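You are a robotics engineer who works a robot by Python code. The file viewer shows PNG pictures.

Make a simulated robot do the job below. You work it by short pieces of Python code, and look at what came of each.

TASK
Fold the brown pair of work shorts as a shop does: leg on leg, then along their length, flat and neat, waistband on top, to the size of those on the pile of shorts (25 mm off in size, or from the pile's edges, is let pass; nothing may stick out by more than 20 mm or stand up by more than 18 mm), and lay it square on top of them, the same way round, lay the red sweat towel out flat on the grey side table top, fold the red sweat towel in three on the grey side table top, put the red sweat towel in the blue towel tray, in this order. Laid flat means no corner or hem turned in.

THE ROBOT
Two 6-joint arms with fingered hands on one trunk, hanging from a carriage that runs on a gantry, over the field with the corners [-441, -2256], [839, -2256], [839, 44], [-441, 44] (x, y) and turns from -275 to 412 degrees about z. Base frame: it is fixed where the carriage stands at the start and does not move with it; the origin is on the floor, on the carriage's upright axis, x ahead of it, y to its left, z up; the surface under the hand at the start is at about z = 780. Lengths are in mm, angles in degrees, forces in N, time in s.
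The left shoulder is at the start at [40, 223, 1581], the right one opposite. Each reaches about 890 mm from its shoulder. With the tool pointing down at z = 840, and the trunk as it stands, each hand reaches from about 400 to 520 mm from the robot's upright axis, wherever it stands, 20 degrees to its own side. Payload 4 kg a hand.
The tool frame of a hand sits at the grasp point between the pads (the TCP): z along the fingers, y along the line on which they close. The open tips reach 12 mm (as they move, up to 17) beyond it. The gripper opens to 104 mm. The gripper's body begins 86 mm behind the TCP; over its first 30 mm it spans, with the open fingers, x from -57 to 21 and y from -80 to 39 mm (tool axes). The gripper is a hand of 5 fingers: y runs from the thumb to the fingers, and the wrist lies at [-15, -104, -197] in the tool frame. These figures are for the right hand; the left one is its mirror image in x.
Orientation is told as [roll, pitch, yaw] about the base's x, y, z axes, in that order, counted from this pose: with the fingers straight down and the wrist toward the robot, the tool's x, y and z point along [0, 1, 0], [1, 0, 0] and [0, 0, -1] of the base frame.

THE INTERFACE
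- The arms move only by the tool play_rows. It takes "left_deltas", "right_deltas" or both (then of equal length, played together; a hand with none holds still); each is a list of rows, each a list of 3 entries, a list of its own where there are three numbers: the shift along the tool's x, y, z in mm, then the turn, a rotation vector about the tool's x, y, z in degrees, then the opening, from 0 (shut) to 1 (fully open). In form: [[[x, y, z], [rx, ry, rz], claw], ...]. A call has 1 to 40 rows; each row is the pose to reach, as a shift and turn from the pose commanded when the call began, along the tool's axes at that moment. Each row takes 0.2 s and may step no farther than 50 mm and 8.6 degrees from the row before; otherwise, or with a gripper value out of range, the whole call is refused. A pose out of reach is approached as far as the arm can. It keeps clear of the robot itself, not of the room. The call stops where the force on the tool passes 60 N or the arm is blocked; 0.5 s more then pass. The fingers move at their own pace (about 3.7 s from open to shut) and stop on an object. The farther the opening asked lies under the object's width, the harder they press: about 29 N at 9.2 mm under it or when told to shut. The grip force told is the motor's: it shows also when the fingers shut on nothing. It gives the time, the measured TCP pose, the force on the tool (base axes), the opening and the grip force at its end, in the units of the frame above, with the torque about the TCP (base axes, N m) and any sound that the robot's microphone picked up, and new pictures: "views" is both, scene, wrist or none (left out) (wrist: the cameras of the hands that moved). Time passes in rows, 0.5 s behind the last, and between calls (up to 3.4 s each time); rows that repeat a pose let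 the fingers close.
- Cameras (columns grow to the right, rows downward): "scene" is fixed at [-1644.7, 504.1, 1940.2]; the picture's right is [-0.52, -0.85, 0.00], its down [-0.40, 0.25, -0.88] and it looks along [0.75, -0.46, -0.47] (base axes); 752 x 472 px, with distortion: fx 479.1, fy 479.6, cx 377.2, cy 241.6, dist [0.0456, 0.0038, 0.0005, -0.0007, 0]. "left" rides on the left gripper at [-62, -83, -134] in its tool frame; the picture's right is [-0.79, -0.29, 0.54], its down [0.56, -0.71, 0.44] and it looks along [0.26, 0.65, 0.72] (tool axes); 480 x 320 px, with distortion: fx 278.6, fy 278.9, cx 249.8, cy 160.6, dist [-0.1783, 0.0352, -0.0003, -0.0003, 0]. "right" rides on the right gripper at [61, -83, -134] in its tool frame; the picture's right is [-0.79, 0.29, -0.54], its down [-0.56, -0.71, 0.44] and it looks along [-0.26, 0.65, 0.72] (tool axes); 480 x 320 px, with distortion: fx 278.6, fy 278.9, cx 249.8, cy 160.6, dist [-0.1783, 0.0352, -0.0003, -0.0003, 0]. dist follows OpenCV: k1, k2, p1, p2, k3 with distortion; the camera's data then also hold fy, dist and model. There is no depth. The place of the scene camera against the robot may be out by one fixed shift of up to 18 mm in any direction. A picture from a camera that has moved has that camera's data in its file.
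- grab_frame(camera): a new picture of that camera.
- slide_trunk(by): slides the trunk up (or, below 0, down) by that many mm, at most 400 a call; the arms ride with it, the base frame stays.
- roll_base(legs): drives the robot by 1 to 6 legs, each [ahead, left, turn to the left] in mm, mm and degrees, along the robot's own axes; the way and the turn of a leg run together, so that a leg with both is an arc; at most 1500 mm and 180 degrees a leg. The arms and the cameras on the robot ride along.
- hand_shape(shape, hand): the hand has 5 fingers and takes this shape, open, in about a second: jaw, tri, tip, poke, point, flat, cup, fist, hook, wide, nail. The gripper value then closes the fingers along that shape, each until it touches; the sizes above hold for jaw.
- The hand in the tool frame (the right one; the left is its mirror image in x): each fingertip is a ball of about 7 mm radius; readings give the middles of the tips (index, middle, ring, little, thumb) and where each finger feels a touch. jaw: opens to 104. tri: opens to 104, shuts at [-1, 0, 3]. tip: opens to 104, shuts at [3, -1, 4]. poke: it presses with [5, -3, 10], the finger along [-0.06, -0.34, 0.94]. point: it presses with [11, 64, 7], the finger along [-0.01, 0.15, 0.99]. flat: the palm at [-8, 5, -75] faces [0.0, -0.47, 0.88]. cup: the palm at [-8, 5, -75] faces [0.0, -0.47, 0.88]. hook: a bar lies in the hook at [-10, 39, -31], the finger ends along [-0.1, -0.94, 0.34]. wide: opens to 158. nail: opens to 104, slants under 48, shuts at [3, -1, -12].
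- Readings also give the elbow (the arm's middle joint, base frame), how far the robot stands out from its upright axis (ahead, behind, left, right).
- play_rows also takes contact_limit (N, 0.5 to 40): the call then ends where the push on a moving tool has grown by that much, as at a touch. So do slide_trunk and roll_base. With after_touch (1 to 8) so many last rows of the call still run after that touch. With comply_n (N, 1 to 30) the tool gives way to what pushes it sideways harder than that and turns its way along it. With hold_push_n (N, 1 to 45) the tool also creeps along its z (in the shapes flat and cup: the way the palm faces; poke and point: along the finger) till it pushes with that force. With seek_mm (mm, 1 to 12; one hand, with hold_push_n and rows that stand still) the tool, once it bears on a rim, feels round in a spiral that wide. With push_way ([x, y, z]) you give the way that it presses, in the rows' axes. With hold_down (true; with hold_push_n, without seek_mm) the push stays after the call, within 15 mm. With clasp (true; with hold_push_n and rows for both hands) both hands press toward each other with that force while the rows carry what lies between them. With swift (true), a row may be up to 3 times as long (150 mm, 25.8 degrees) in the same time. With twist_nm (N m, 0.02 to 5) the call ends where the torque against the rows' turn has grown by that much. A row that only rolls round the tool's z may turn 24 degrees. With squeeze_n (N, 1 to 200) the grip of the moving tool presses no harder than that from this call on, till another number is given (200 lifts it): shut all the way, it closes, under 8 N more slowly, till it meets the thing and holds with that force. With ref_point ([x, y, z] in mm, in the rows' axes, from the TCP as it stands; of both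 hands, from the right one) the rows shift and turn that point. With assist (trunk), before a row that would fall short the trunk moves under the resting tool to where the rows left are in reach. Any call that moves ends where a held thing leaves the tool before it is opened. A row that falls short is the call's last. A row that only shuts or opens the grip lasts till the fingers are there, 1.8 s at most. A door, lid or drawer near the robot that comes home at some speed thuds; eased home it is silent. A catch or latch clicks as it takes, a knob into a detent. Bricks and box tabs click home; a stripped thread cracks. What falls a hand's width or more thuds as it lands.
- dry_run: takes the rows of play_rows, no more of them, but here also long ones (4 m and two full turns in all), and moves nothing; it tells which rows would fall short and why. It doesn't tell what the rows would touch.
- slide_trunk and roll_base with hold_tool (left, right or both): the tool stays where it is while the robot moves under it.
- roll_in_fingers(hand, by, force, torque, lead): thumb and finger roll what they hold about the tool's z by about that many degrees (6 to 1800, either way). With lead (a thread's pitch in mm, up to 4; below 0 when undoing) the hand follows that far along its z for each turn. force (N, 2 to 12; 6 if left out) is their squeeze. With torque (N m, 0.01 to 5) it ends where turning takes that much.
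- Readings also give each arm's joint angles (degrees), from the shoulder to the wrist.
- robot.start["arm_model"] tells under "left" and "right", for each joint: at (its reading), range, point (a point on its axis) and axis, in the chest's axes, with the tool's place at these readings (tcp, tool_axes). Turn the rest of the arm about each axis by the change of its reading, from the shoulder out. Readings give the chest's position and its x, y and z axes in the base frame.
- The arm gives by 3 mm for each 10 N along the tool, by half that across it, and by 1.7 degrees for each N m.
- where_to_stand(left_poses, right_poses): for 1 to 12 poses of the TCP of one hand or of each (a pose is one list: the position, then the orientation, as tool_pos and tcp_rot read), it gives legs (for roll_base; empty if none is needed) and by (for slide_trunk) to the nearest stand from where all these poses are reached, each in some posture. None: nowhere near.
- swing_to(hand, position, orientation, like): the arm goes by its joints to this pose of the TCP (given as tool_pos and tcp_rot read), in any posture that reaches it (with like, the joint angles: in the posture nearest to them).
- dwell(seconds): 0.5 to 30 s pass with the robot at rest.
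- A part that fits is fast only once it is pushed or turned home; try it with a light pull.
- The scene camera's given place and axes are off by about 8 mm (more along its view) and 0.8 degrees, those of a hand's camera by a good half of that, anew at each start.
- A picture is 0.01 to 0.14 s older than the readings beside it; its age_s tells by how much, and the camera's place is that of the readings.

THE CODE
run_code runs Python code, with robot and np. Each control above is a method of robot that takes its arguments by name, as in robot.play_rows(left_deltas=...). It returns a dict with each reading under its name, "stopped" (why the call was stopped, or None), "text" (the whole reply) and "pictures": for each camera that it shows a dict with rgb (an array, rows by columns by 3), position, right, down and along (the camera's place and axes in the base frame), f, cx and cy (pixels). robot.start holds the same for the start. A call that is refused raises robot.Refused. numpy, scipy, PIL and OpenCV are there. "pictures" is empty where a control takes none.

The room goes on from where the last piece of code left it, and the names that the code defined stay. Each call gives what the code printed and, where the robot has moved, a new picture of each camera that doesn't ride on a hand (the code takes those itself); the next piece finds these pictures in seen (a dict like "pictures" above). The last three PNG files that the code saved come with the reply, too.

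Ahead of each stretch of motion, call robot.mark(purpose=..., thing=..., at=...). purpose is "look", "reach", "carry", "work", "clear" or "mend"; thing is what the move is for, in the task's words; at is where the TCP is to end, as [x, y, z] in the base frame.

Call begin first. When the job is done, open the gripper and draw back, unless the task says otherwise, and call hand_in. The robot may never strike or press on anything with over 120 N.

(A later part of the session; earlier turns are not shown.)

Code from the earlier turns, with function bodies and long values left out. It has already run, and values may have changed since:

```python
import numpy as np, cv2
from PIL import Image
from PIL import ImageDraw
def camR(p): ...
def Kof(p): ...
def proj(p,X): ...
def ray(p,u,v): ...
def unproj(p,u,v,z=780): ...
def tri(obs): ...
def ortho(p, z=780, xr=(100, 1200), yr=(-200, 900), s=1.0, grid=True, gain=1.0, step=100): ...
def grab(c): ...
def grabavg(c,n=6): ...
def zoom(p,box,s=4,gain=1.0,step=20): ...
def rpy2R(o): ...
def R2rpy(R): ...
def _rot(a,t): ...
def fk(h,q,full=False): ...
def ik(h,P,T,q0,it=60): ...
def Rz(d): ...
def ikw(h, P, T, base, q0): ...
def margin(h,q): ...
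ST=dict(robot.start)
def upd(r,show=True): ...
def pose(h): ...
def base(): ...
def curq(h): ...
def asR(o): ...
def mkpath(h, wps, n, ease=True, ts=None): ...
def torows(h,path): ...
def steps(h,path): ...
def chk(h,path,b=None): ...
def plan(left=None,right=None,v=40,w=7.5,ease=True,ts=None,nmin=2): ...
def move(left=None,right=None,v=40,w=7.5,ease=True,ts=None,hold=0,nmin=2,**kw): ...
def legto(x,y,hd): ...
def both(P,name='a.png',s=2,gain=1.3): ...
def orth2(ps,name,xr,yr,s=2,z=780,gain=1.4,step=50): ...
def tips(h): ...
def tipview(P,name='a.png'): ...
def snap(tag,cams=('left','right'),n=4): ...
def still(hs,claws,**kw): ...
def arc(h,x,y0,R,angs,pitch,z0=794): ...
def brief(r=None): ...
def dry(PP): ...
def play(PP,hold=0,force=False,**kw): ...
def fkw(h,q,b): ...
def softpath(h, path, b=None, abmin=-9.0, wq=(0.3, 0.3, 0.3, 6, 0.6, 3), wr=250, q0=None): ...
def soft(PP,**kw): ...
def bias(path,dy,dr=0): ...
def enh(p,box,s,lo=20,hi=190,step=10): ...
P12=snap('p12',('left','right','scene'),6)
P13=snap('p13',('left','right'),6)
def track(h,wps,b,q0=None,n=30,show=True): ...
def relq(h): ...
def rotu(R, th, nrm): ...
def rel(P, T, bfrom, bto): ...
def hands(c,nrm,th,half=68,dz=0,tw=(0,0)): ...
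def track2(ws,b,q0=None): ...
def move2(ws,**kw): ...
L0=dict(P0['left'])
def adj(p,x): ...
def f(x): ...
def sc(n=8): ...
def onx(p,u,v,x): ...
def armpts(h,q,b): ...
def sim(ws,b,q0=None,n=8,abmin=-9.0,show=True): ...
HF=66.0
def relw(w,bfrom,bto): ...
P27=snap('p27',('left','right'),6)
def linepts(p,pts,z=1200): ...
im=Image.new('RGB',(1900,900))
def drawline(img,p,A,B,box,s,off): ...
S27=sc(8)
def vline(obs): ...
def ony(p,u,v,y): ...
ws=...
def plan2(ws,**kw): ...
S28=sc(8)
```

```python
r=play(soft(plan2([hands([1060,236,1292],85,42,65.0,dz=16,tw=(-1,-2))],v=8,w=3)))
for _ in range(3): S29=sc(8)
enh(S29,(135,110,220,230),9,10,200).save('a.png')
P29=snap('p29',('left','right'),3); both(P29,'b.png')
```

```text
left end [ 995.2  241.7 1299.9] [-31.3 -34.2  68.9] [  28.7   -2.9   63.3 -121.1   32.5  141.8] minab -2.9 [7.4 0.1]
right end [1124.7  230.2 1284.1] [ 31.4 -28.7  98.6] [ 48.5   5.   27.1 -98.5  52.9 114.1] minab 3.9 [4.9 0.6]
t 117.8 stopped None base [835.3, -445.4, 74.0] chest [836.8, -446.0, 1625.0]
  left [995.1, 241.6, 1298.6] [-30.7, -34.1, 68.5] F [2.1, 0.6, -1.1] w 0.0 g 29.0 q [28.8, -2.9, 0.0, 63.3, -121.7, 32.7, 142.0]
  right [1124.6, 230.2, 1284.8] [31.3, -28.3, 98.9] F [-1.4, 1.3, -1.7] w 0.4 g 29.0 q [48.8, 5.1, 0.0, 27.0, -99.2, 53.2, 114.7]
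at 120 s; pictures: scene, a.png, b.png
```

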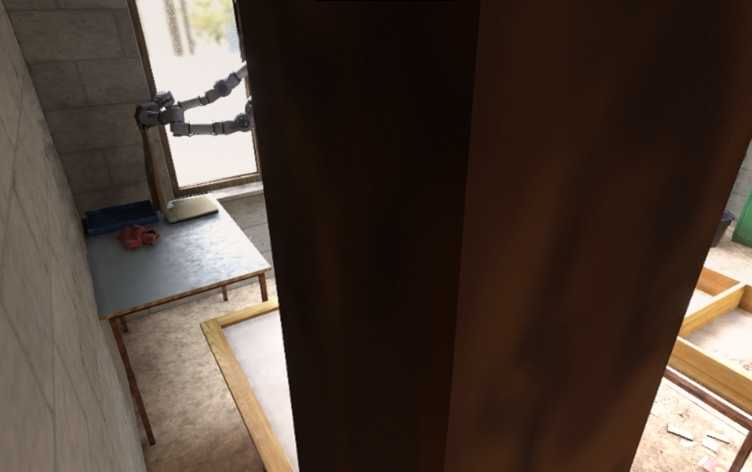

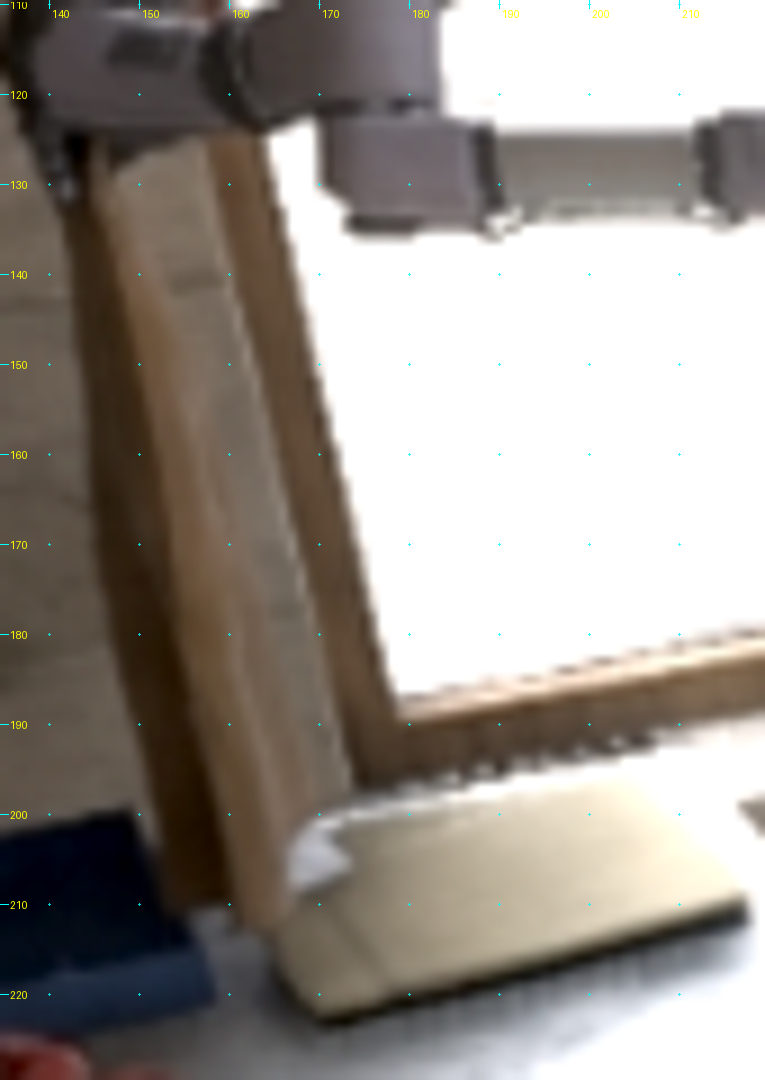

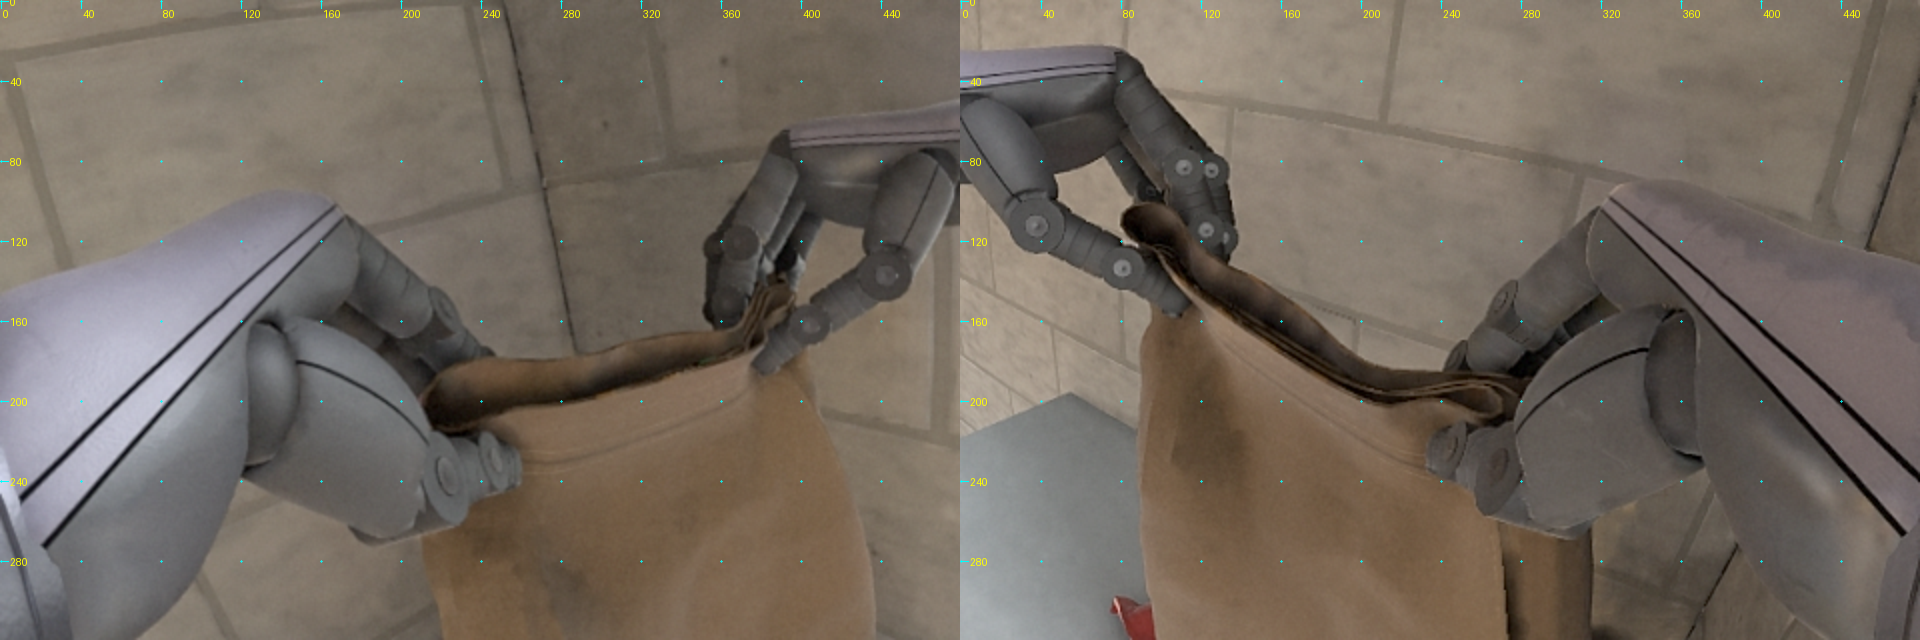

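```python
print([unproj(S29,163,213.5,z).round() for z in(840,850,860)])
robot.mark(purpose='carry',thing='brown pair of work shorts',at=[1140,110,1226])
r=play(soft(plan2([hands([1072,205,1268],84,43,65.0,dz=16,tw=(0,-1)),hands([1076,120,1234],83,45,65.0,dz=16,tw=(0,0))],v=12,w=3)))
S30=sc(8); enh(S30,(140,120,225,230),9,10,220).save('a.png')
```

```text
[array([952., 263., 840.]), array([928., 265., 850.]), array([905., 267., 860.])]
left end [1011.4  128.  1241.9] [-31.8 -30.5  68.1] [  11.    -9.    80.  -130.2   34.6  145.4] minab -9.0 [10.9  0.5]
right end [1140.5  112.1 1226. ] [ 34.9 -29.5  99.4] [ 26.1  11.6  52.3 -91.5  59.3 117.7] minab 5.3 [11.3  0.7]
t 123.3 stopped None base [835.3, -445.4, 74.0] chest [836.8, -445.8, 1625.0]
  left [1011.4, 128.0, 1242.4] [-31.8, -30.7, 68.0] F [1.7, 0.3, -0.7] w 0.0 g 29.3 q [11.0, -9.0, 0.0, 79.9, -129.8, 34.6, 144.9]
  right [1140.6, 112.7, 1225.0] [35.0, -29.7, 99.2] F [-1.1, 2.0, -1.6] w 0.4 g 29.3 q [26.1, 11.5, 0.0, 52.0, -91.1, 59.0, 117.2]
at 124 s; pictures: scene, a.png
```

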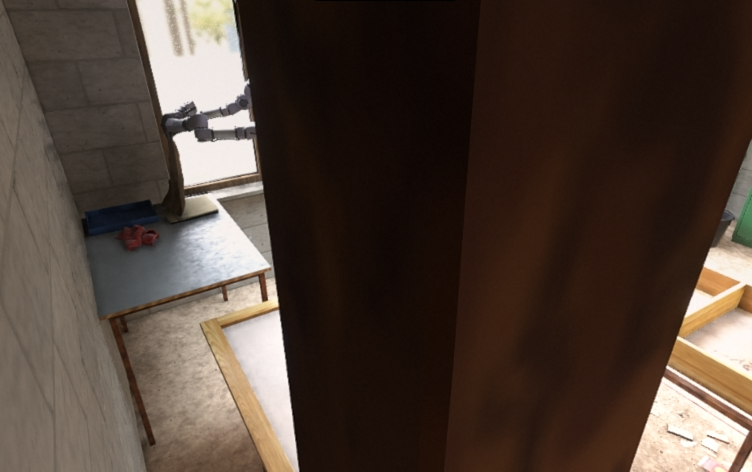

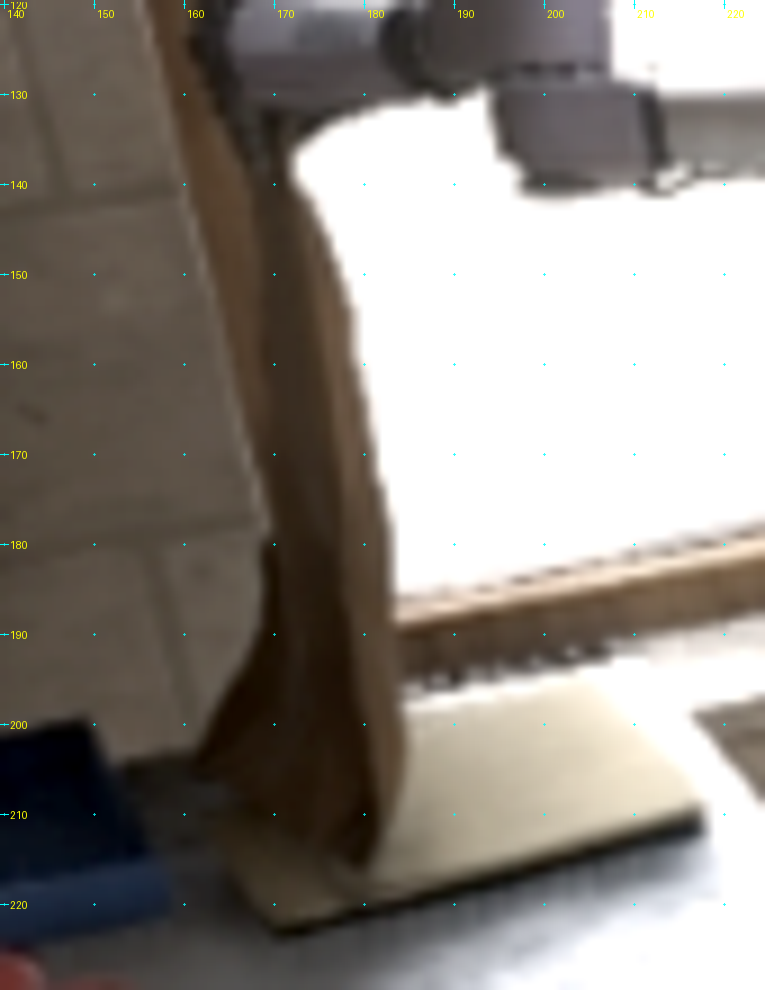

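```python
brief()
S30=sc(10)
for z in(785,800,810): print(z,[unproj(S30,u,v,z).round() for u,v in[(161.5,204.5),(167,209),(172,213),(179.5,216)]])
enh(S30,(145,170,225,230),14,0,170).save('a.png')
```

```text
t 123.3 stopped None base [835.3, -445.4, 74.0] chest [836.8, -445.8, 1625.0]
  left [1011.4, 128.0, 1242.4] [-31.8, -30.7, 68.0] F [1.7, 0.3, -0.7] w 0.0 g 29.3 q [11.0, -9.0, 0.0, 79.9, -129.8, 34.6, 144.9]
  right [1140.6, 112.7, 1225.0] [35.0, -29.7, 99.2] F [-1.1, 2.0, -1.6] w 0.4 g 29.3 q [26.1, 11.5, 0.0, 52.0, -91.1, 59.0, 117.2]
785 [array([1217.,  235.,  785.]), array([1134.,  220.,  785.]), array([1063.,  207.,  785.]), array([999., 180., 785.])]
800 [array([1180.,  238.,  800.]), array([1098.,  224.,  800.]), array([1027.,  211.,  800.]), array([965., 184., 800.])]
810 [array([1155.,  240.,  810.]), array([1074.,  226.,  810.]), array([1004.,  213.,  810.]), array([942., 187., 810.])]
at 124 s; pictures: a.png
```

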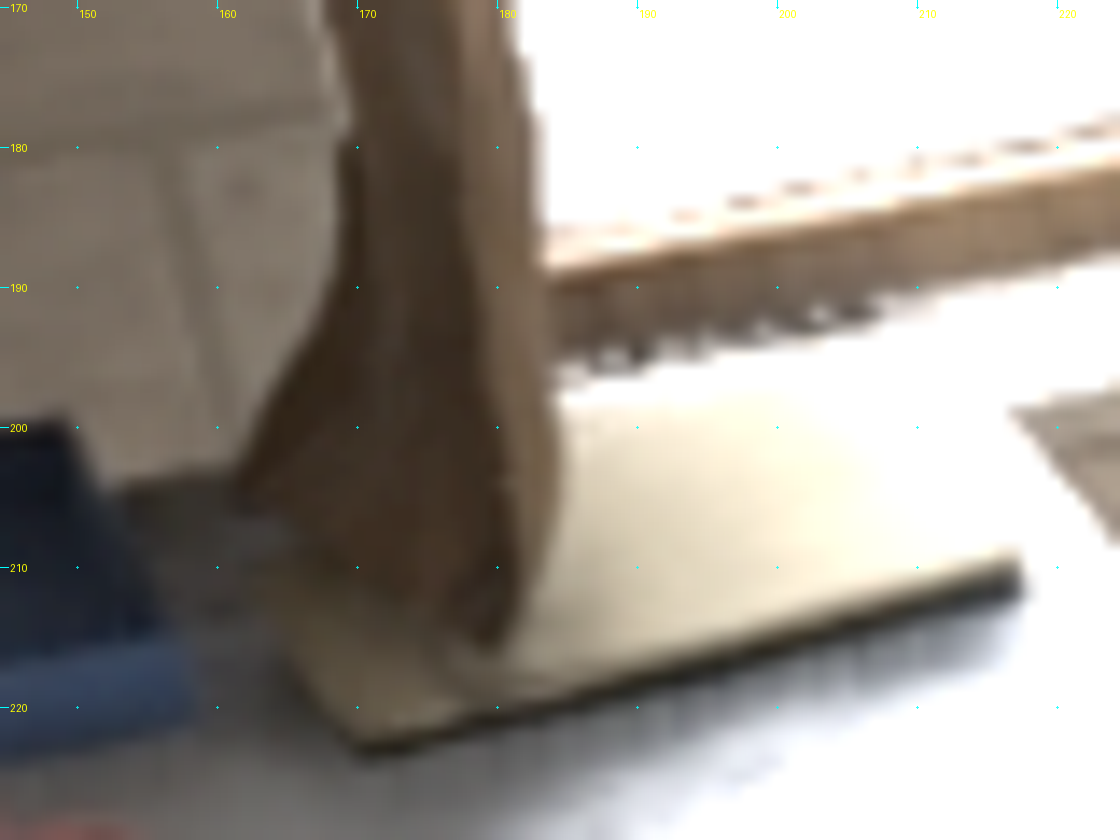

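```python
ST.pop('cut short',None)
ws=[hands([1076,120,1234],83,45,65.0,dz=16),hands([1068,55,1212],83,46,65.0,dz=16),hands([1060,-5,1140],84,48,65.0,dz=16),hands([1054,-55,1060],85,50,65.0,dz=14)]
for bb in[base(),(835,-490,67,1625),(835,-490,64,1625)]:
    print(bb); q=sim(ws,bb,n=3)
```

```text
(836.8, -445.8, 74.0, 1625.0)
left [1011.  128. 1242.] perr 0 rerr 1 [  11.   -9.   82. -139.   37.  154.] xmax pt [ 940.   84. 1304.] zmin 1275.0
left [1003.   63. 1220.] perr 1 rerr 7 [   3.   -9.   89. -133.   43.  149.] xmax pt [ 927.   31. 1284.] zmin 1261.0
left [ 995.    2. 1148.] perr 1 rerr 13 [  -4.  -10.   83. -124.   42.  138.] xmax pt [ 917.  -19. 1214.] zmin 1214.0
left [ 989.  -49. 1067.] perr 1 rerr 17 [  -7.  -10.   72. -114.   39.  124.] xmax pt [ 911.  -61. 1136.] zmin 1136.0
right [1141.  112. 1226.] perr 0 rerr 0 [ 26.  11.  52. -91.  59. 118.] xmax pt [1291.  -32. 1307.] zmin 1282.0
right [1133.   47. 1204.] perr 0 rerr 0 [ 14.  14.  65. -89.  58. 120.] xmax pt [1283.  -96. 1287.] zmin 1261.0
right [1125.  -12. 1132.] perr 0 rerr 0 [  7.  14.  62. -84.  59. 110.] xmax pt [1278. -149. 1220.] zmin 1191.0
right [1119.  -61. 1053.] perr 0 rerr 0 [  5.  13.  50. -78.  60.  95.] xmax pt [1275. -192. 1145.] zmin 1113.0
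(835, -490, 67, 1625)
left [1011.  128. 1242.] perr 0 rerr 0 [  15.    1.   80. -136.   32.  162.] xmax pt [ 941.   82. 1304.] zmin 1278.0
left [1003.   63. 1220.] perr 0 rerr 0 [   4.   -2.   90. -139.   33.  162.] xmax pt [ 933.   18. 1283.] zmin 1261.0
left [ 995.    2. 1148.] perr 0 rerr 0 [  -6.   -6.   85. -128.   24.  145.] xmax pt [ 926.  -42. 1213.] zmin 1213.0
left [ 989.  -49. 1067.] perr 0 rerr 5 [  -9.   -9.   74. -110.   20.  123.] xmax pt [ 921.  -84. 1138.] zmin 1138.0
right [1141.  112. 1226.] perr 0 rerr 0 [ 45.   2.  22. -93.  59. 103.] xmax pt [1291.  -32. 1308.] zmin 1282.0
right [1133.   47. 1204.] perr 0 rerr 0 [ 29.   5.  46. -96.  61. 113.] xmax pt [1283.  -95. 1287.] zmin 1261.0
right [1125.  -12. 1132.] perr 0 rerr 0 [ 21.   6.  44. -92.  62. 105.] xmax pt [1278. -149. 1220.] zmin 1191.0
right [1119.  -61. 1053.] perr 0 rerr 0 [ 20.   6.  30. -86.  63.  90.] xmax pt [1275. -192. 1145.] zmin 1113.0
(835, -490, 64, 1625)
left [1011.  128. 1242.] perr 0 rerr 0 [  13.    5.   83. -137.   32.  167.] xmax pt [ 941.   82. 1304.] zmin 1277.0
left [1003.   63. 1220.] perr 0 rerr 0 [   3.    2.   92. -140.   31.  168.] xmax pt [ 933.   18. 1283.] zmin 1261.0
left [ 995.    2. 1148.] perr 0 rerr 0 [  -7.   -3.   88. -129.   22.  150.] xmax pt [ 926.  -42. 1213.] zmin 1213.0
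left [ 989.  -49. 1067.] perr 0 rerr 2 [ -11.   -9.   75. -100.   16.  114.] xmax pt [ 921.  -88. 1136.] zmin 1136.0
right [1141.  112. 1226.] perr 0 rerr 1 [ 48.  -1.  15. -94.  58.  99.] xmax pt [1287.  -35. 1309.] zmin 1283.0
right [1133.   47. 1204.] perr 0 rerr 0 [ 32.   2.  41. -98.  62. 111.] xmax pt [1283.  -95. 1287.] zmin 1261.0
right [1125.  -12. 1132.] perr 0 rerr 0 [ 24.   3.  40. -95.  63. 103.] xmax pt [1278. -149. 1220.] zmin 1191.0
right [1119.  -61. 1053.] perr 0 rerr 0 [ 24.   4.  25. -89.  64.  88.] xmax pt [1275. -192. 1145.] zmin 1113.0
at 124 s; pictures: none, as the robot has not moved
```

```python
robot.mark(purpose='carry',thing='brown pair of work shorts',at=[1125,-12,1132])
r=upd(robot.roll_base(legs=[legto(832,-462,68)],hold_tool='both'))
r=play(soft(plan2([hands([1068,55,1212],83,46,65.0,dz=16),hands([1060,-2,1140],84,48,65.0,dz=16)],v=14,w=3)))
S31=sc(10); enh(S31,(145,140,235,230),11,0,200).save('a.png')
P31=snap('p31',('left','right'),3); both(P31,'b.png')
```

```text
t 125.9 stopped None base [830.4, -464.2, 67.7] chest [831.4, -462.3, 1625.0]
  left [1011.0, 127.5, 1242.7] [-31.8, -30.7, 67.9] F [1.8, 0.5, -0.7] w 0.0 g 29.0 q [11.0, -2.0, 0.0, 81.5, -129.0, 31.6, 152.0]
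  right [1140.2, 112.2, 1225.1] [35.0, -29.8, 99.1] F [-0.5, 1.9, -1.3] w 0.4 g 29.2 q [35.9, 4.7, 0.0, 37.1, -94.7, 60.6, 110.3]
left end [ 995.3    4.8 1148. ] [-30.  -23.5  69.7] [  -8.2   -9.1   88.8 -133.6   26.5  147.7] minab -9.1 [13.1  0.9]
right end [1124.6   -8.8 1132. ] [ 35.4 -25.2  99.8] [ 16.1   8.5  52.5 -92.9  62.4 109.6] minab 4.9 [13.   0.6]
t 130.0 stopped None base [830.4, -464.2, 67.7] chest [831.5, -462.4, 1625.0]
  left [995.7, 4.5, 1147.6] [-30.0, -23.6, 69.5] F [1.6, 0.5, -0.5] w 0.0 g 28.9 q [-8.1, -8.8, 0.0, 88.7, -132.6, 26.8, 146.8]
  right [1124.8, -8.9, 1132.3] [35.6, -25.2, 99.6] F [-0.7, 2.0, -1.2] w 0.4 g 29.1 q [15.9, 8.4, 0.0, 52.8, -92.8, 62.0, 109.9]
at 131 s; pictures: scene, a.png, b.png
```

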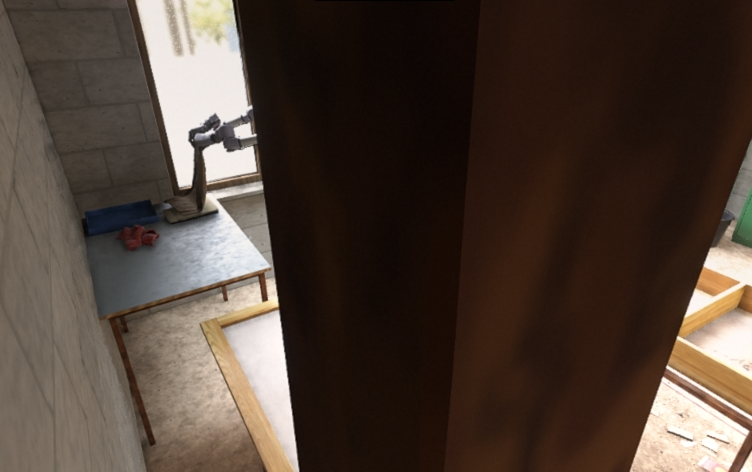

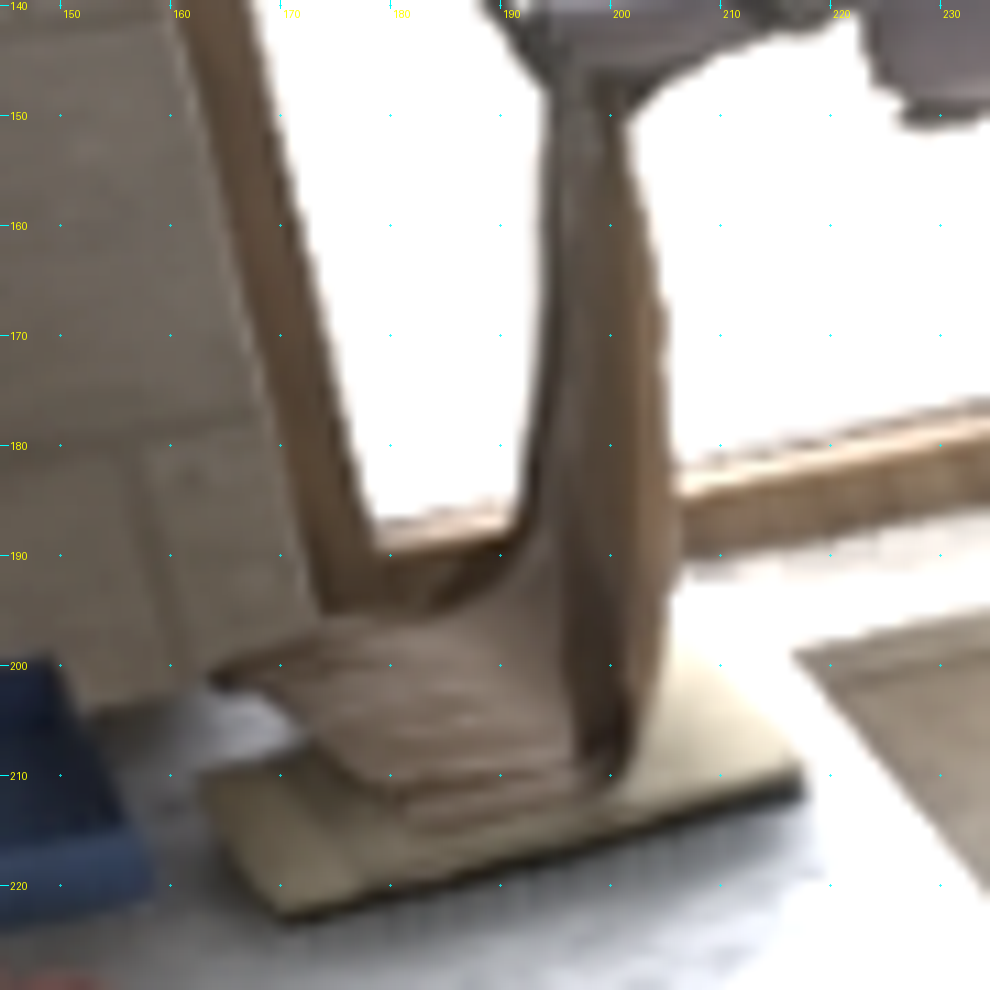

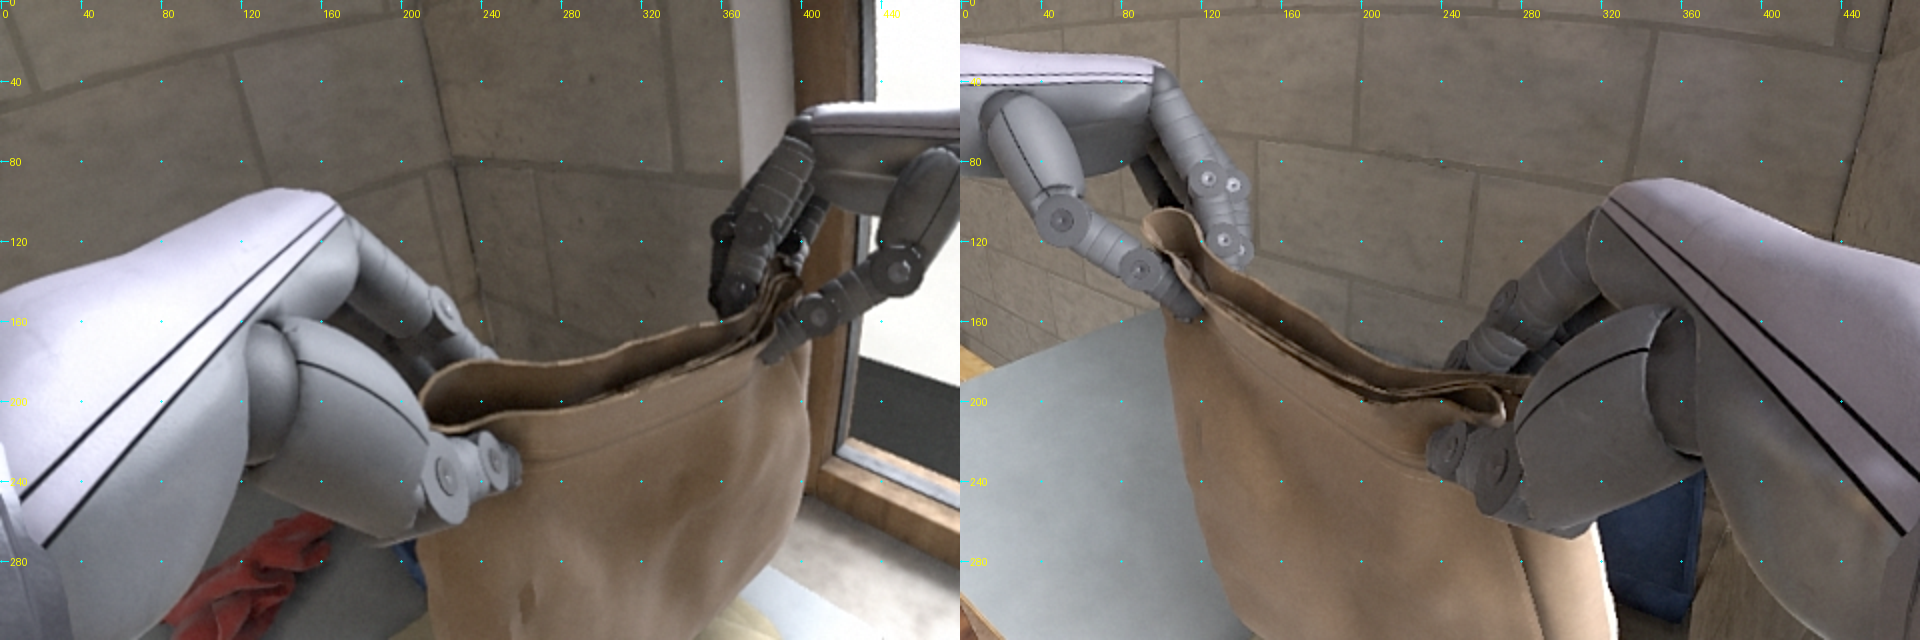

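```python
PO=np.array([938,-19.]); PA=np.array([np.cos(np.radians(93.4)),np.sin(np.radians(93.4))]); PB=np.array([PA[1],-PA[0]])
def ab(P): d=np.array(P)[:2]-PO; return np.array([d@PA,d@PB]).round()
def xy(a,b_): return PO+a*PA+b_*PB
for nm,u,v,zs in[('pile nl',169.7,221.8,(795,)),('pile nr',217.2,208.5,(805,)),('pile far wb',162.3,209.5,(797,)),('inner low',181.5,215.2,(802,808)),('inner top',178,212,(808,818)),('outer',163,201.5,(785,795,805)),('mid hem',172,206.5,(805,812)),('inseam',199,212,(805,812))]:
    print(nm,[ab(unproj(S31,u,v,z)) for z in zs])
ortho(S31,z=805,xr=(850,1350),yr=(-80,320),s=2.2,gain=1.2,step=50).save('a.png')
im=Image.new('RGB',(1600,600)); im.paste(zoom(P31['left'],(170,240,430,320),6,1.3),(0,0)); im.save('b.png')
```

```text
pile nl [array([262.,   6.])]
pile nr [array([3., 6.])]
pile far wb [array([255., 190.])]
inner low [array([190.,  39.]), array([193.,  25.])]
inner top [array([197.,  79.]), array([201.,  55.])]
outer [array([219., 334.]), array([223., 309.]), array([227., 284.])]
mid hem [array([203., 181.]), array([206., 165.])]
inseam [array([101.,  18.]), array([105.,   2.])]
at 131 s; pictures: a.png, b.png
```

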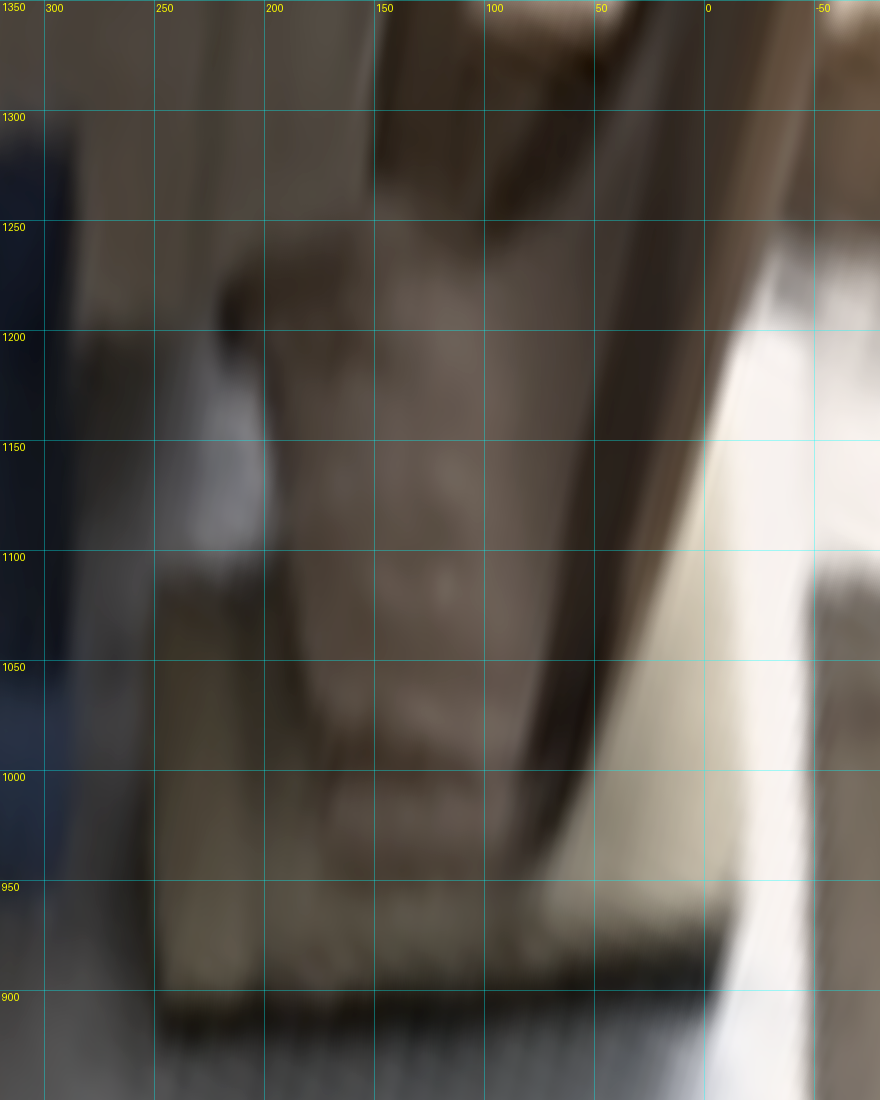

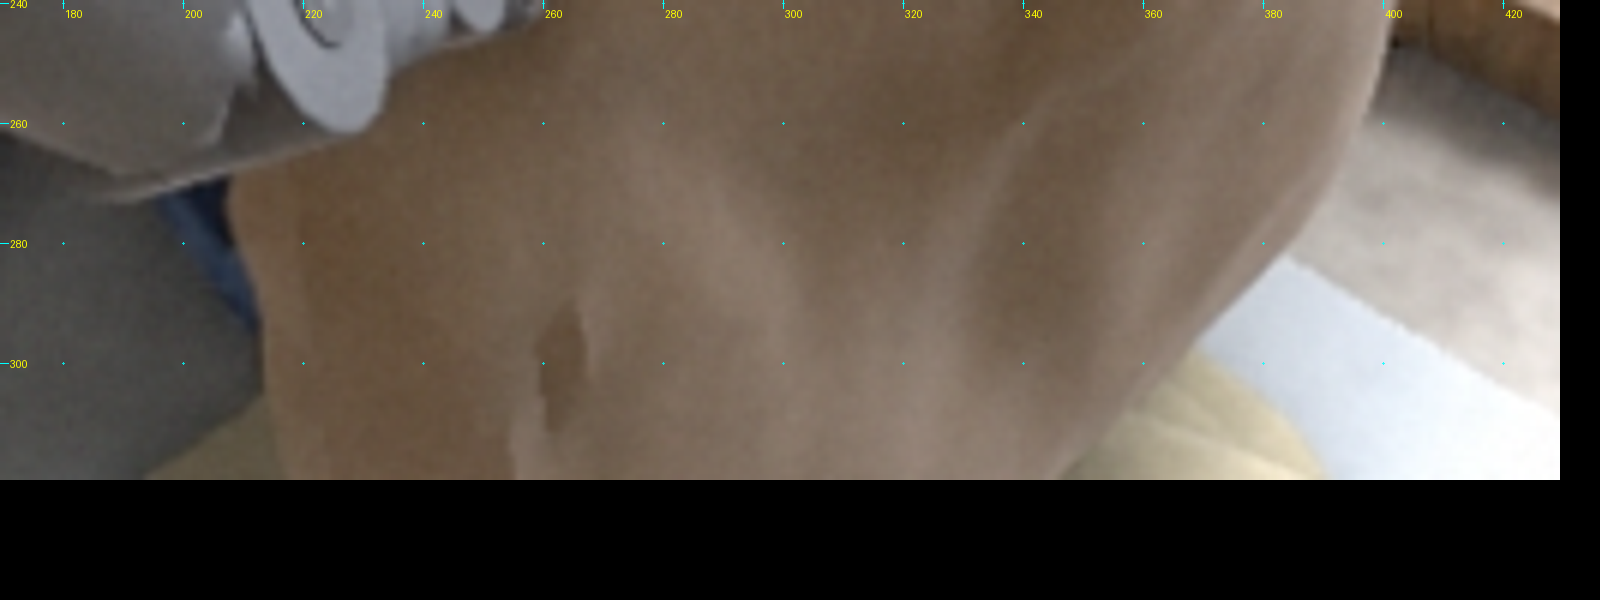

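```python
r=play(soft(plan2([hands([1022,-30,1136],82,50,65.5,dz=8,tw=(0,0))],v=8,w=3)))
S32=sc(10); enh(S32,(145,140,235,230),11,0,200).save('a.png')
P32=snap('p32',('left','right'),3); both(P32,'b.png')
ortho(S32,z=805,xr=(850,1350),yr=(-80,320),s=2.2,gain=1.2,step=50).save('c.png')
```

```text
left end [ 957.2  -20.9 1140. ] [-29.6 -21.9  68.9] [ -13.8   -5.1   94.2 -130.7   28.1  148.4] minab -8.7 [7.1 0.3]
right end [1086.9  -39.1 1132. ] [ 37.  -25.6  97.3] [  7.1   6.6  64.1 -93.9  59.5 113.7] minab 6.6 [7.4 0.3]
t 132.8 stopped None base [830.3, -464.2, 67.7] chest [831.4, -462.4, 1625.0]
  left [957.3, -20.7, 1140.8] [-29.6, -22.0, 69.3] F [1.4, 0.1, -0.5] w 0.0 g 28.9 q [-13.8, -5.1, 0.0, 94.3, -131.1, 28.1, 148.8]
  right [1086.7, -39.6, 1131.8] [36.7, -25.5, 97.3] F [-0.4, 1.7, -1.5] w 0.4 g 29.2 q [6.7, 6.6, 0.0, 64.8, -94.3, 58.9, 114.1]
at 134 s; pictures: scene, a.png, b.png, c.png
```

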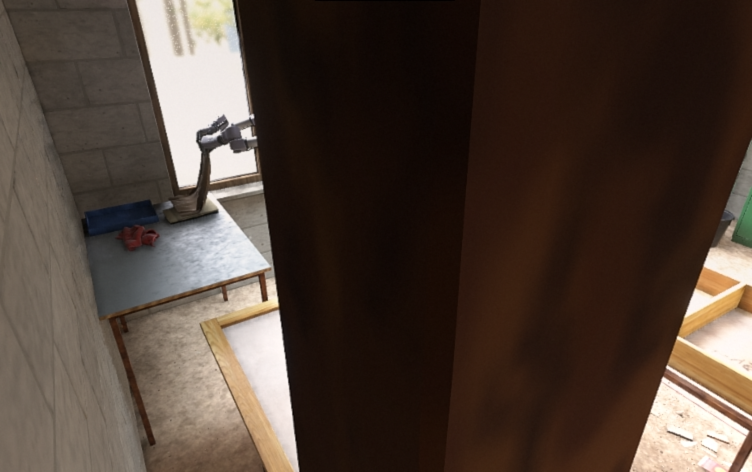

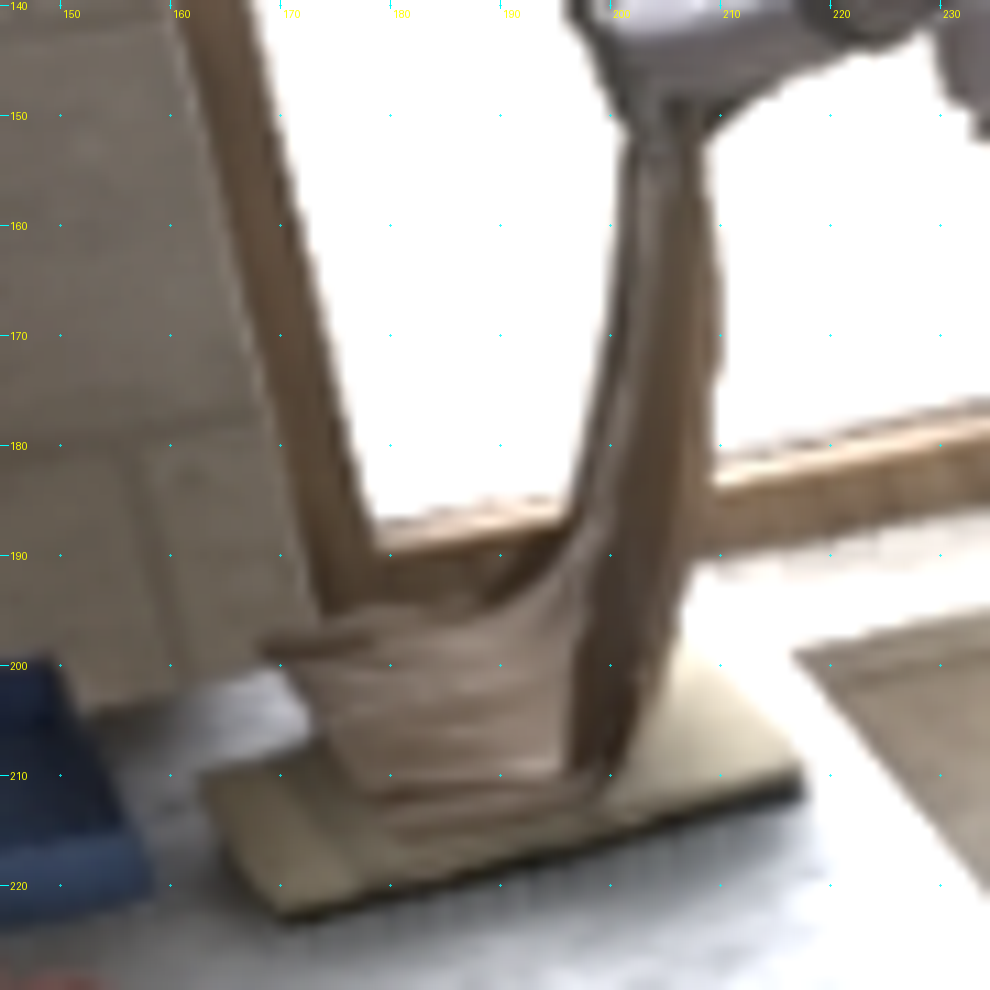

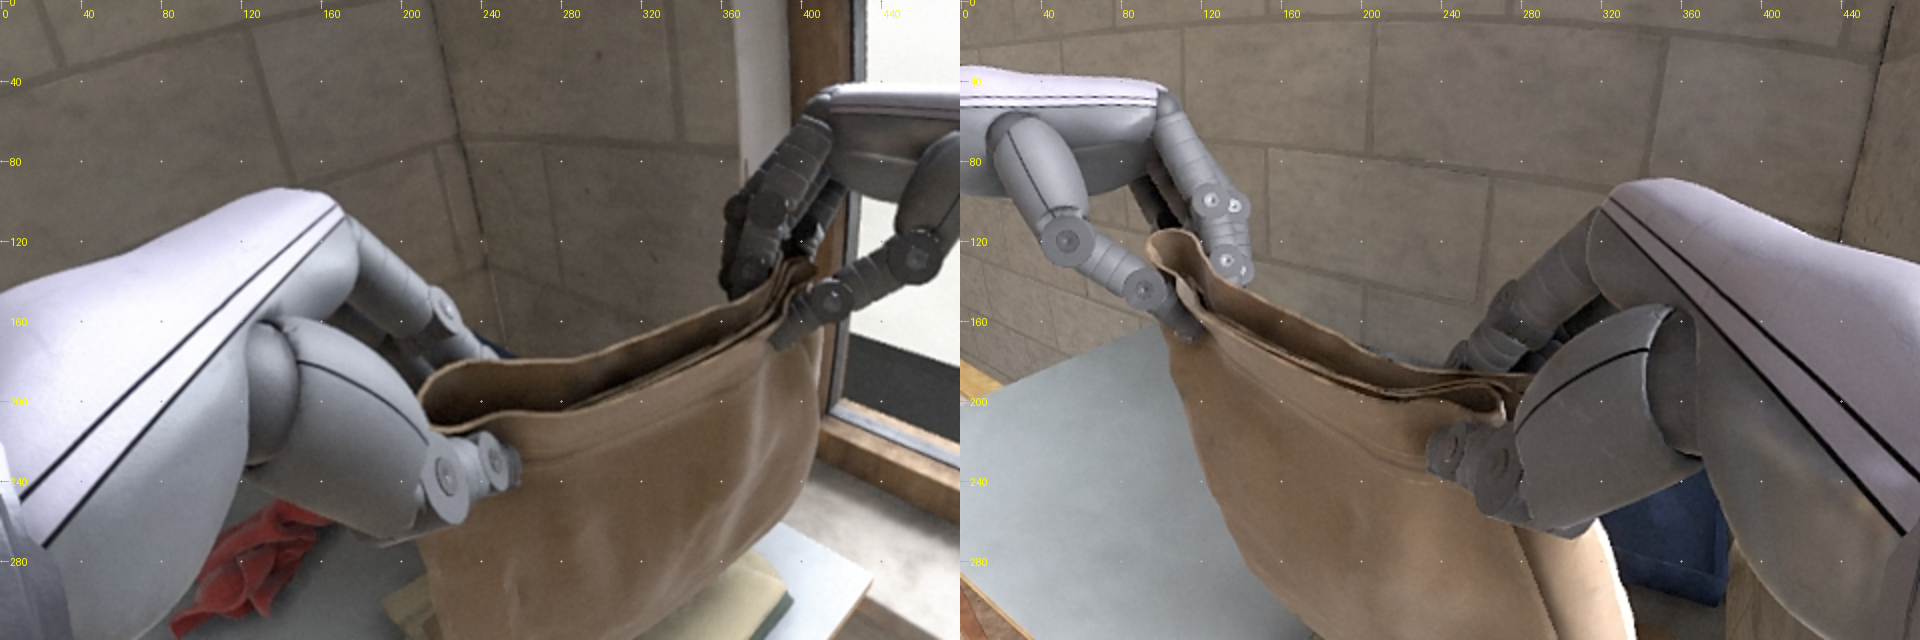

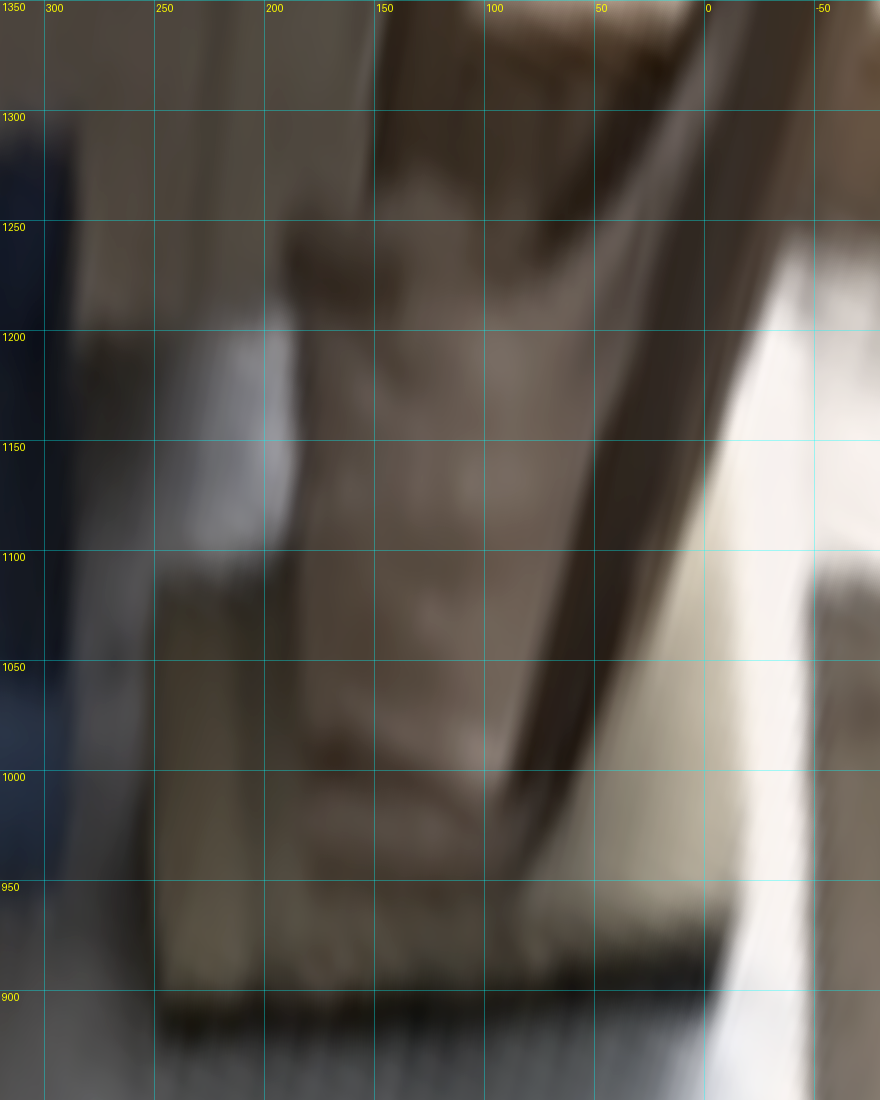

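```python
def hp(a,b_,z,nrm,th,dz=0,tw=(0,0),half=66): return hands(np.r_[xy(a,b_),z],nrm,th,half,dz,tw)
q=sim([hp(-25,80,1075,88,54,3),hp(15,80,1040,92,58)],base(),n=3)
for bb in[(831,-362,68,1400),(831,-330,68,1420),(831,-300,68,1440)]:
    print(bb); q2=sim([hp(115,80,1038,92,58),hp(190,80,960,95,65,tw=(0,-5)),hp(240,80,836,97,78,tw=(0,-8))],bb,q,n=3)
```

```text
left [ 953.  -37. 1076.] perr 0 rerr 0 [ -15.   -9.   81. -111.   17.  127.] xmax pt [ 888.  -78. 1147.] zmin 1147.0
left [ 951.   -2. 1040.] perr 0 rerr 0 [  -8.   -8.   69. -104.   13.  125.] xmax pt [ 888.  -42. 1113.] zmin 1113.0
right [1085.  -42. 1074.] perr 0 rerr 0 [ 15.   6.  45. -95.  64. 104.] xmax pt [1248. -158. 1173.] zmin 1137.0
right [1083.    3. 1040.] perr 0 rerr 4 [ 31.   3.  15. -96.  59.  92.] xmax pt [1243. -102. 1156.] zmin 1110.0
(831, -362, 68, 1400)
left [ 945.   98. 1038.] perr 0 rerr 14 [ -13.    0.  112. -137.   34.  170.] xmax pt [ 870.   52. 1094.] zmin 1044.0
left [941. 170. 960.] perr 0 rerr 13 [  -1.    5.   90. -129.   32.  170.] xmax pt [ 866.  133. 1023.] zmin 1023.0
left [938. 217. 836.] perr 0 rerr 5 [  13.    5.   55. -125.   31.  170.] xmax pt [870. 198. 913.] zmin 913.0
right [1077.  103. 1038.] perr 0 rerr 0 [  21.    7.   74. -110.   78.  143.] xmax pt [1248.    6. 1145.] zmin 1071.0
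right [1072.  181.  960.] perr 0 rerr 0 [  37.    1.   37. -115.   68.  130.] xmax pt [1239.   92. 1079.] zmin 1029.0
right [1069.  233.  836.] perr 3 rerr 30 [  40.   -7.   13. -119.   26.  125.] xmax pt [1146.   98. 1000.] zmin 926.0
(831, -330, 68, 1420)
left [ 945.   98. 1038.] perr 0 rerr 11 [ -19.   -5.  115. -143.   34.  170.] xmax pt [ 874.   51. 1098.] zmin 1067.0
left [941. 170. 960.] perr 0 rerr 11 [  -6.    2.   92. -131.   30.  170.] xmax pt [ 868.  133. 1025.] zmin 1025.0
left [938. 217. 836.] perr 0 rerr 4 [   9.    3.   58. -126.   29.  170.] xmax pt [871. 198. 913.] zmin 913.0
right [1077.  103. 1038.] perr 0 rerr 0 [  15.    9.   78. -108.   77.  141.] xmax pt [1248.    6. 1145.] zmin 1076.0
right [1072.  181.  960.] perr 0 rerr 0 [  30.    2.   44. -114.   69.  130.] xmax pt [1239.   92. 1079.] zmin 1029.0
right [1069.  233.  836.] perr 2 rerr 25 [  38.   -5.   14. -117.   31.  122.] xmax pt [1161.  111. 1001.] zmin 925.0
(831, -300, 68, 1440)
left [ 945.   98. 1038.] perr 0 rerr 6 [ -24.   -9.  117. -148.   35.  170.] xmax pt [ 878.   53. 1104.] zmin 1093.0
left [941. 170. 960.] perr 0 rerr 9 [ -11.   -0.   93. -134.   29.  170.] xmax pt [ 870.  132. 1027.] zmin 1027.0
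left [938. 217. 836.] perr 0 rerr 3 [   5.    2.   59. -128.   27.  170.] xmax pt [872. 198. 915.] zmin 915.0
right [1077.  103. 1038.] perr 0 rerr 0 [  10.   10.   81. -106.   76.  139.] xmax pt [1248.    6. 1145.] zmin 1085.0
right [1072.  181.  960.] perr 0 rerr 0 [  25.    4.   49. -112.   69.  130.] xmax pt [1239.   92. 1079.] zmin 1029.0
right [1069.  233.  836.] perr 2 rerr 22 [  36.   -3.   14. -115.   35.  119.] xmax pt [1171.  121. 1002.] zmin 925.0
at 134 s; pictures: none, as the robot has not moved
```

```python
q0={h:curq(h) for h in('left','right')}
for bb in[(833,-250,68,1420),(833,-250,72,1400),(833,-200,68,1430)]:
    print(bb); q2=sim([hp(160,80,975,92,55),hp(205,80,920,95,65,tw=(0,-5)),hp(240,80,836,97,75,tw=(0,-8))],bb,q0,n=3)
```

```text
(833, -250, 68, 1420)
left [942. 143. 975.] perr 0 rerr 1 [ -25.   -9.  112. -149.   31.  170.] xmax pt [ 879.   99. 1045.] zmin 1045.0
left [940. 185. 920.] perr 0 rerr 6 [ -16.   -3.   95. -137.   27.  170.] xmax pt [872. 148. 990.] zmin 990.0
left [938. 217. 836.] perr 0 rerr 5 [  -5.   -0.   73. -130.   25.  170.] xmax pt [871. 193. 912.] zmin 912.0
right [1074.  148.  975.] perr 0 rerr 0 [   8.    9.   75. -103.   72.  128.] xmax pt [1245.   45. 1077.] zmin 1039.0
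right [1071.  196.  920.] perr 0 rerr 0 [  19.    5.   54. -111.   70.  129.] xmax pt [1238.  107. 1039.] zmin 989.0
right [1069.  233.  836.] perr 0 rerr 5 [  35.    1.   15. -112.   55.  116.] xmax pt [1221.  151.  978.] zmin 913.0
(833, -250, 72, 1400)
left [942. 143. 975.] perr 0 rerr 7 [ -21.   -9.  112. -143.   42.  166.] xmax pt [ 872.  109. 1045.] zmin 1043.0
left [940. 185. 920.] perr 0 rerr 6 [ -15.   -6.   98. -143.   33.  170.] xmax pt [873. 147. 991.] zmin 991.0
left [938. 217. 836.] perr 0 rerr 5 [  -4.   -3.   76. -134.   30.  170.] xmax pt [870. 192. 911.] zmin 911.0
right [1074.  148.  975.] perr 0 rerr 0 [  5.  14.  81. -99.  69. 133.] xmax pt [1245.   45. 1077.] zmin 1034.0
right [1071.  196.  920.] perr 0 rerr 0 [  15.    9.   63. -108.   69.  135.] xmax pt [1238.  107. 1039.] zmin 989.0
right [1069.  233.  836.] perr 0 rerr 0 [  32.    5.   22. -110.   62.  122.] xmax pt [1234.  163.  969.] zmin 909.0
(833, -200, 68, 1430)
left [942. 143. 975.] perr 1 rerr 9 [ -29.   -9.  112. -138.   36.  161.] xmax pt [ 872.  113. 1046.] zmin 1046.0
left [940. 185. 920.] perr 0 rerr 3 [ -23.   -7.  100. -143.   26.  170.] xmax pt [875. 148. 993.] zmin 993.0
left [938. 217. 836.] perr 0 rerr 3 [ -12.   -3.   78. -133.   24.  170.] xmax pt [872. 193. 913.] zmin 913.0
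right [1074.  148.  975.] perr 0 rerr 0 [  0.  12.  81. -99.  71. 127.] xmax pt [1245.   45. 1077.] zmin 1039.0
right [1071.  196.  920.] perr 0 rerr 0 [  10.    7.   63. -109.   70.  129.] xmax pt [1238.  107. 1039.] zmin 989.0
right [1069.  233.  836.] perr 0 rerr 0 [  28.    3.   24. -111.   62.  117.] xmax pt [1234.  163.  969.] zmin 909.0
at 134 s; pictures: none, as the robot has not moved
```

```python
robot.mark(purpose='work',thing='brown pair of work shorts',at=[1080,75,1037])
r=upd(robot.slide_trunk(by=-95),False)
S33=sc(4)
r=upd(robot.roll_base(legs=[legto(826,-350,68)]))
S34=sc(8)
im=Image.new('RGB',(1800,900)); im.paste(enh(S33,(145,140,235,230),10,0,220),(0,0)); im.paste(enh(S34,(145,140,235,230),10,0,220),(900,0)); im.save('a.png')
P34=snap('p34',('left','right'),3); both(P34,'b.png'); print([ab(pose(h)[0]) for h in('left','right')])
```

```text
t 137.3 stopped None base [827.5, -349.5, 68.3] chest [824.1, -351.4, 1529.7]
  left [948.0, 91.0, 1045.4] [-29.5, -22.0, 69.6] F [1.4, 0.1, -0.2] w 0.0 g 28.9 q [-13.8, -5.1, 0.0, 94.3, -131.1, 28.1, 148.8]
  right [1077.2, 73.2, 1037.0] [36.7, -25.5, 97.7] F [-0.3, 2.0, -1.1] w 0.4 g 28.9 q [6.8, 6.5, 0.0, 64.8, -94.3, 59.0, 114.1]
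[array([109.,  17.]), array([ 84., 144.])]
at 139 s; pictures: scene, a.png, b.png
```

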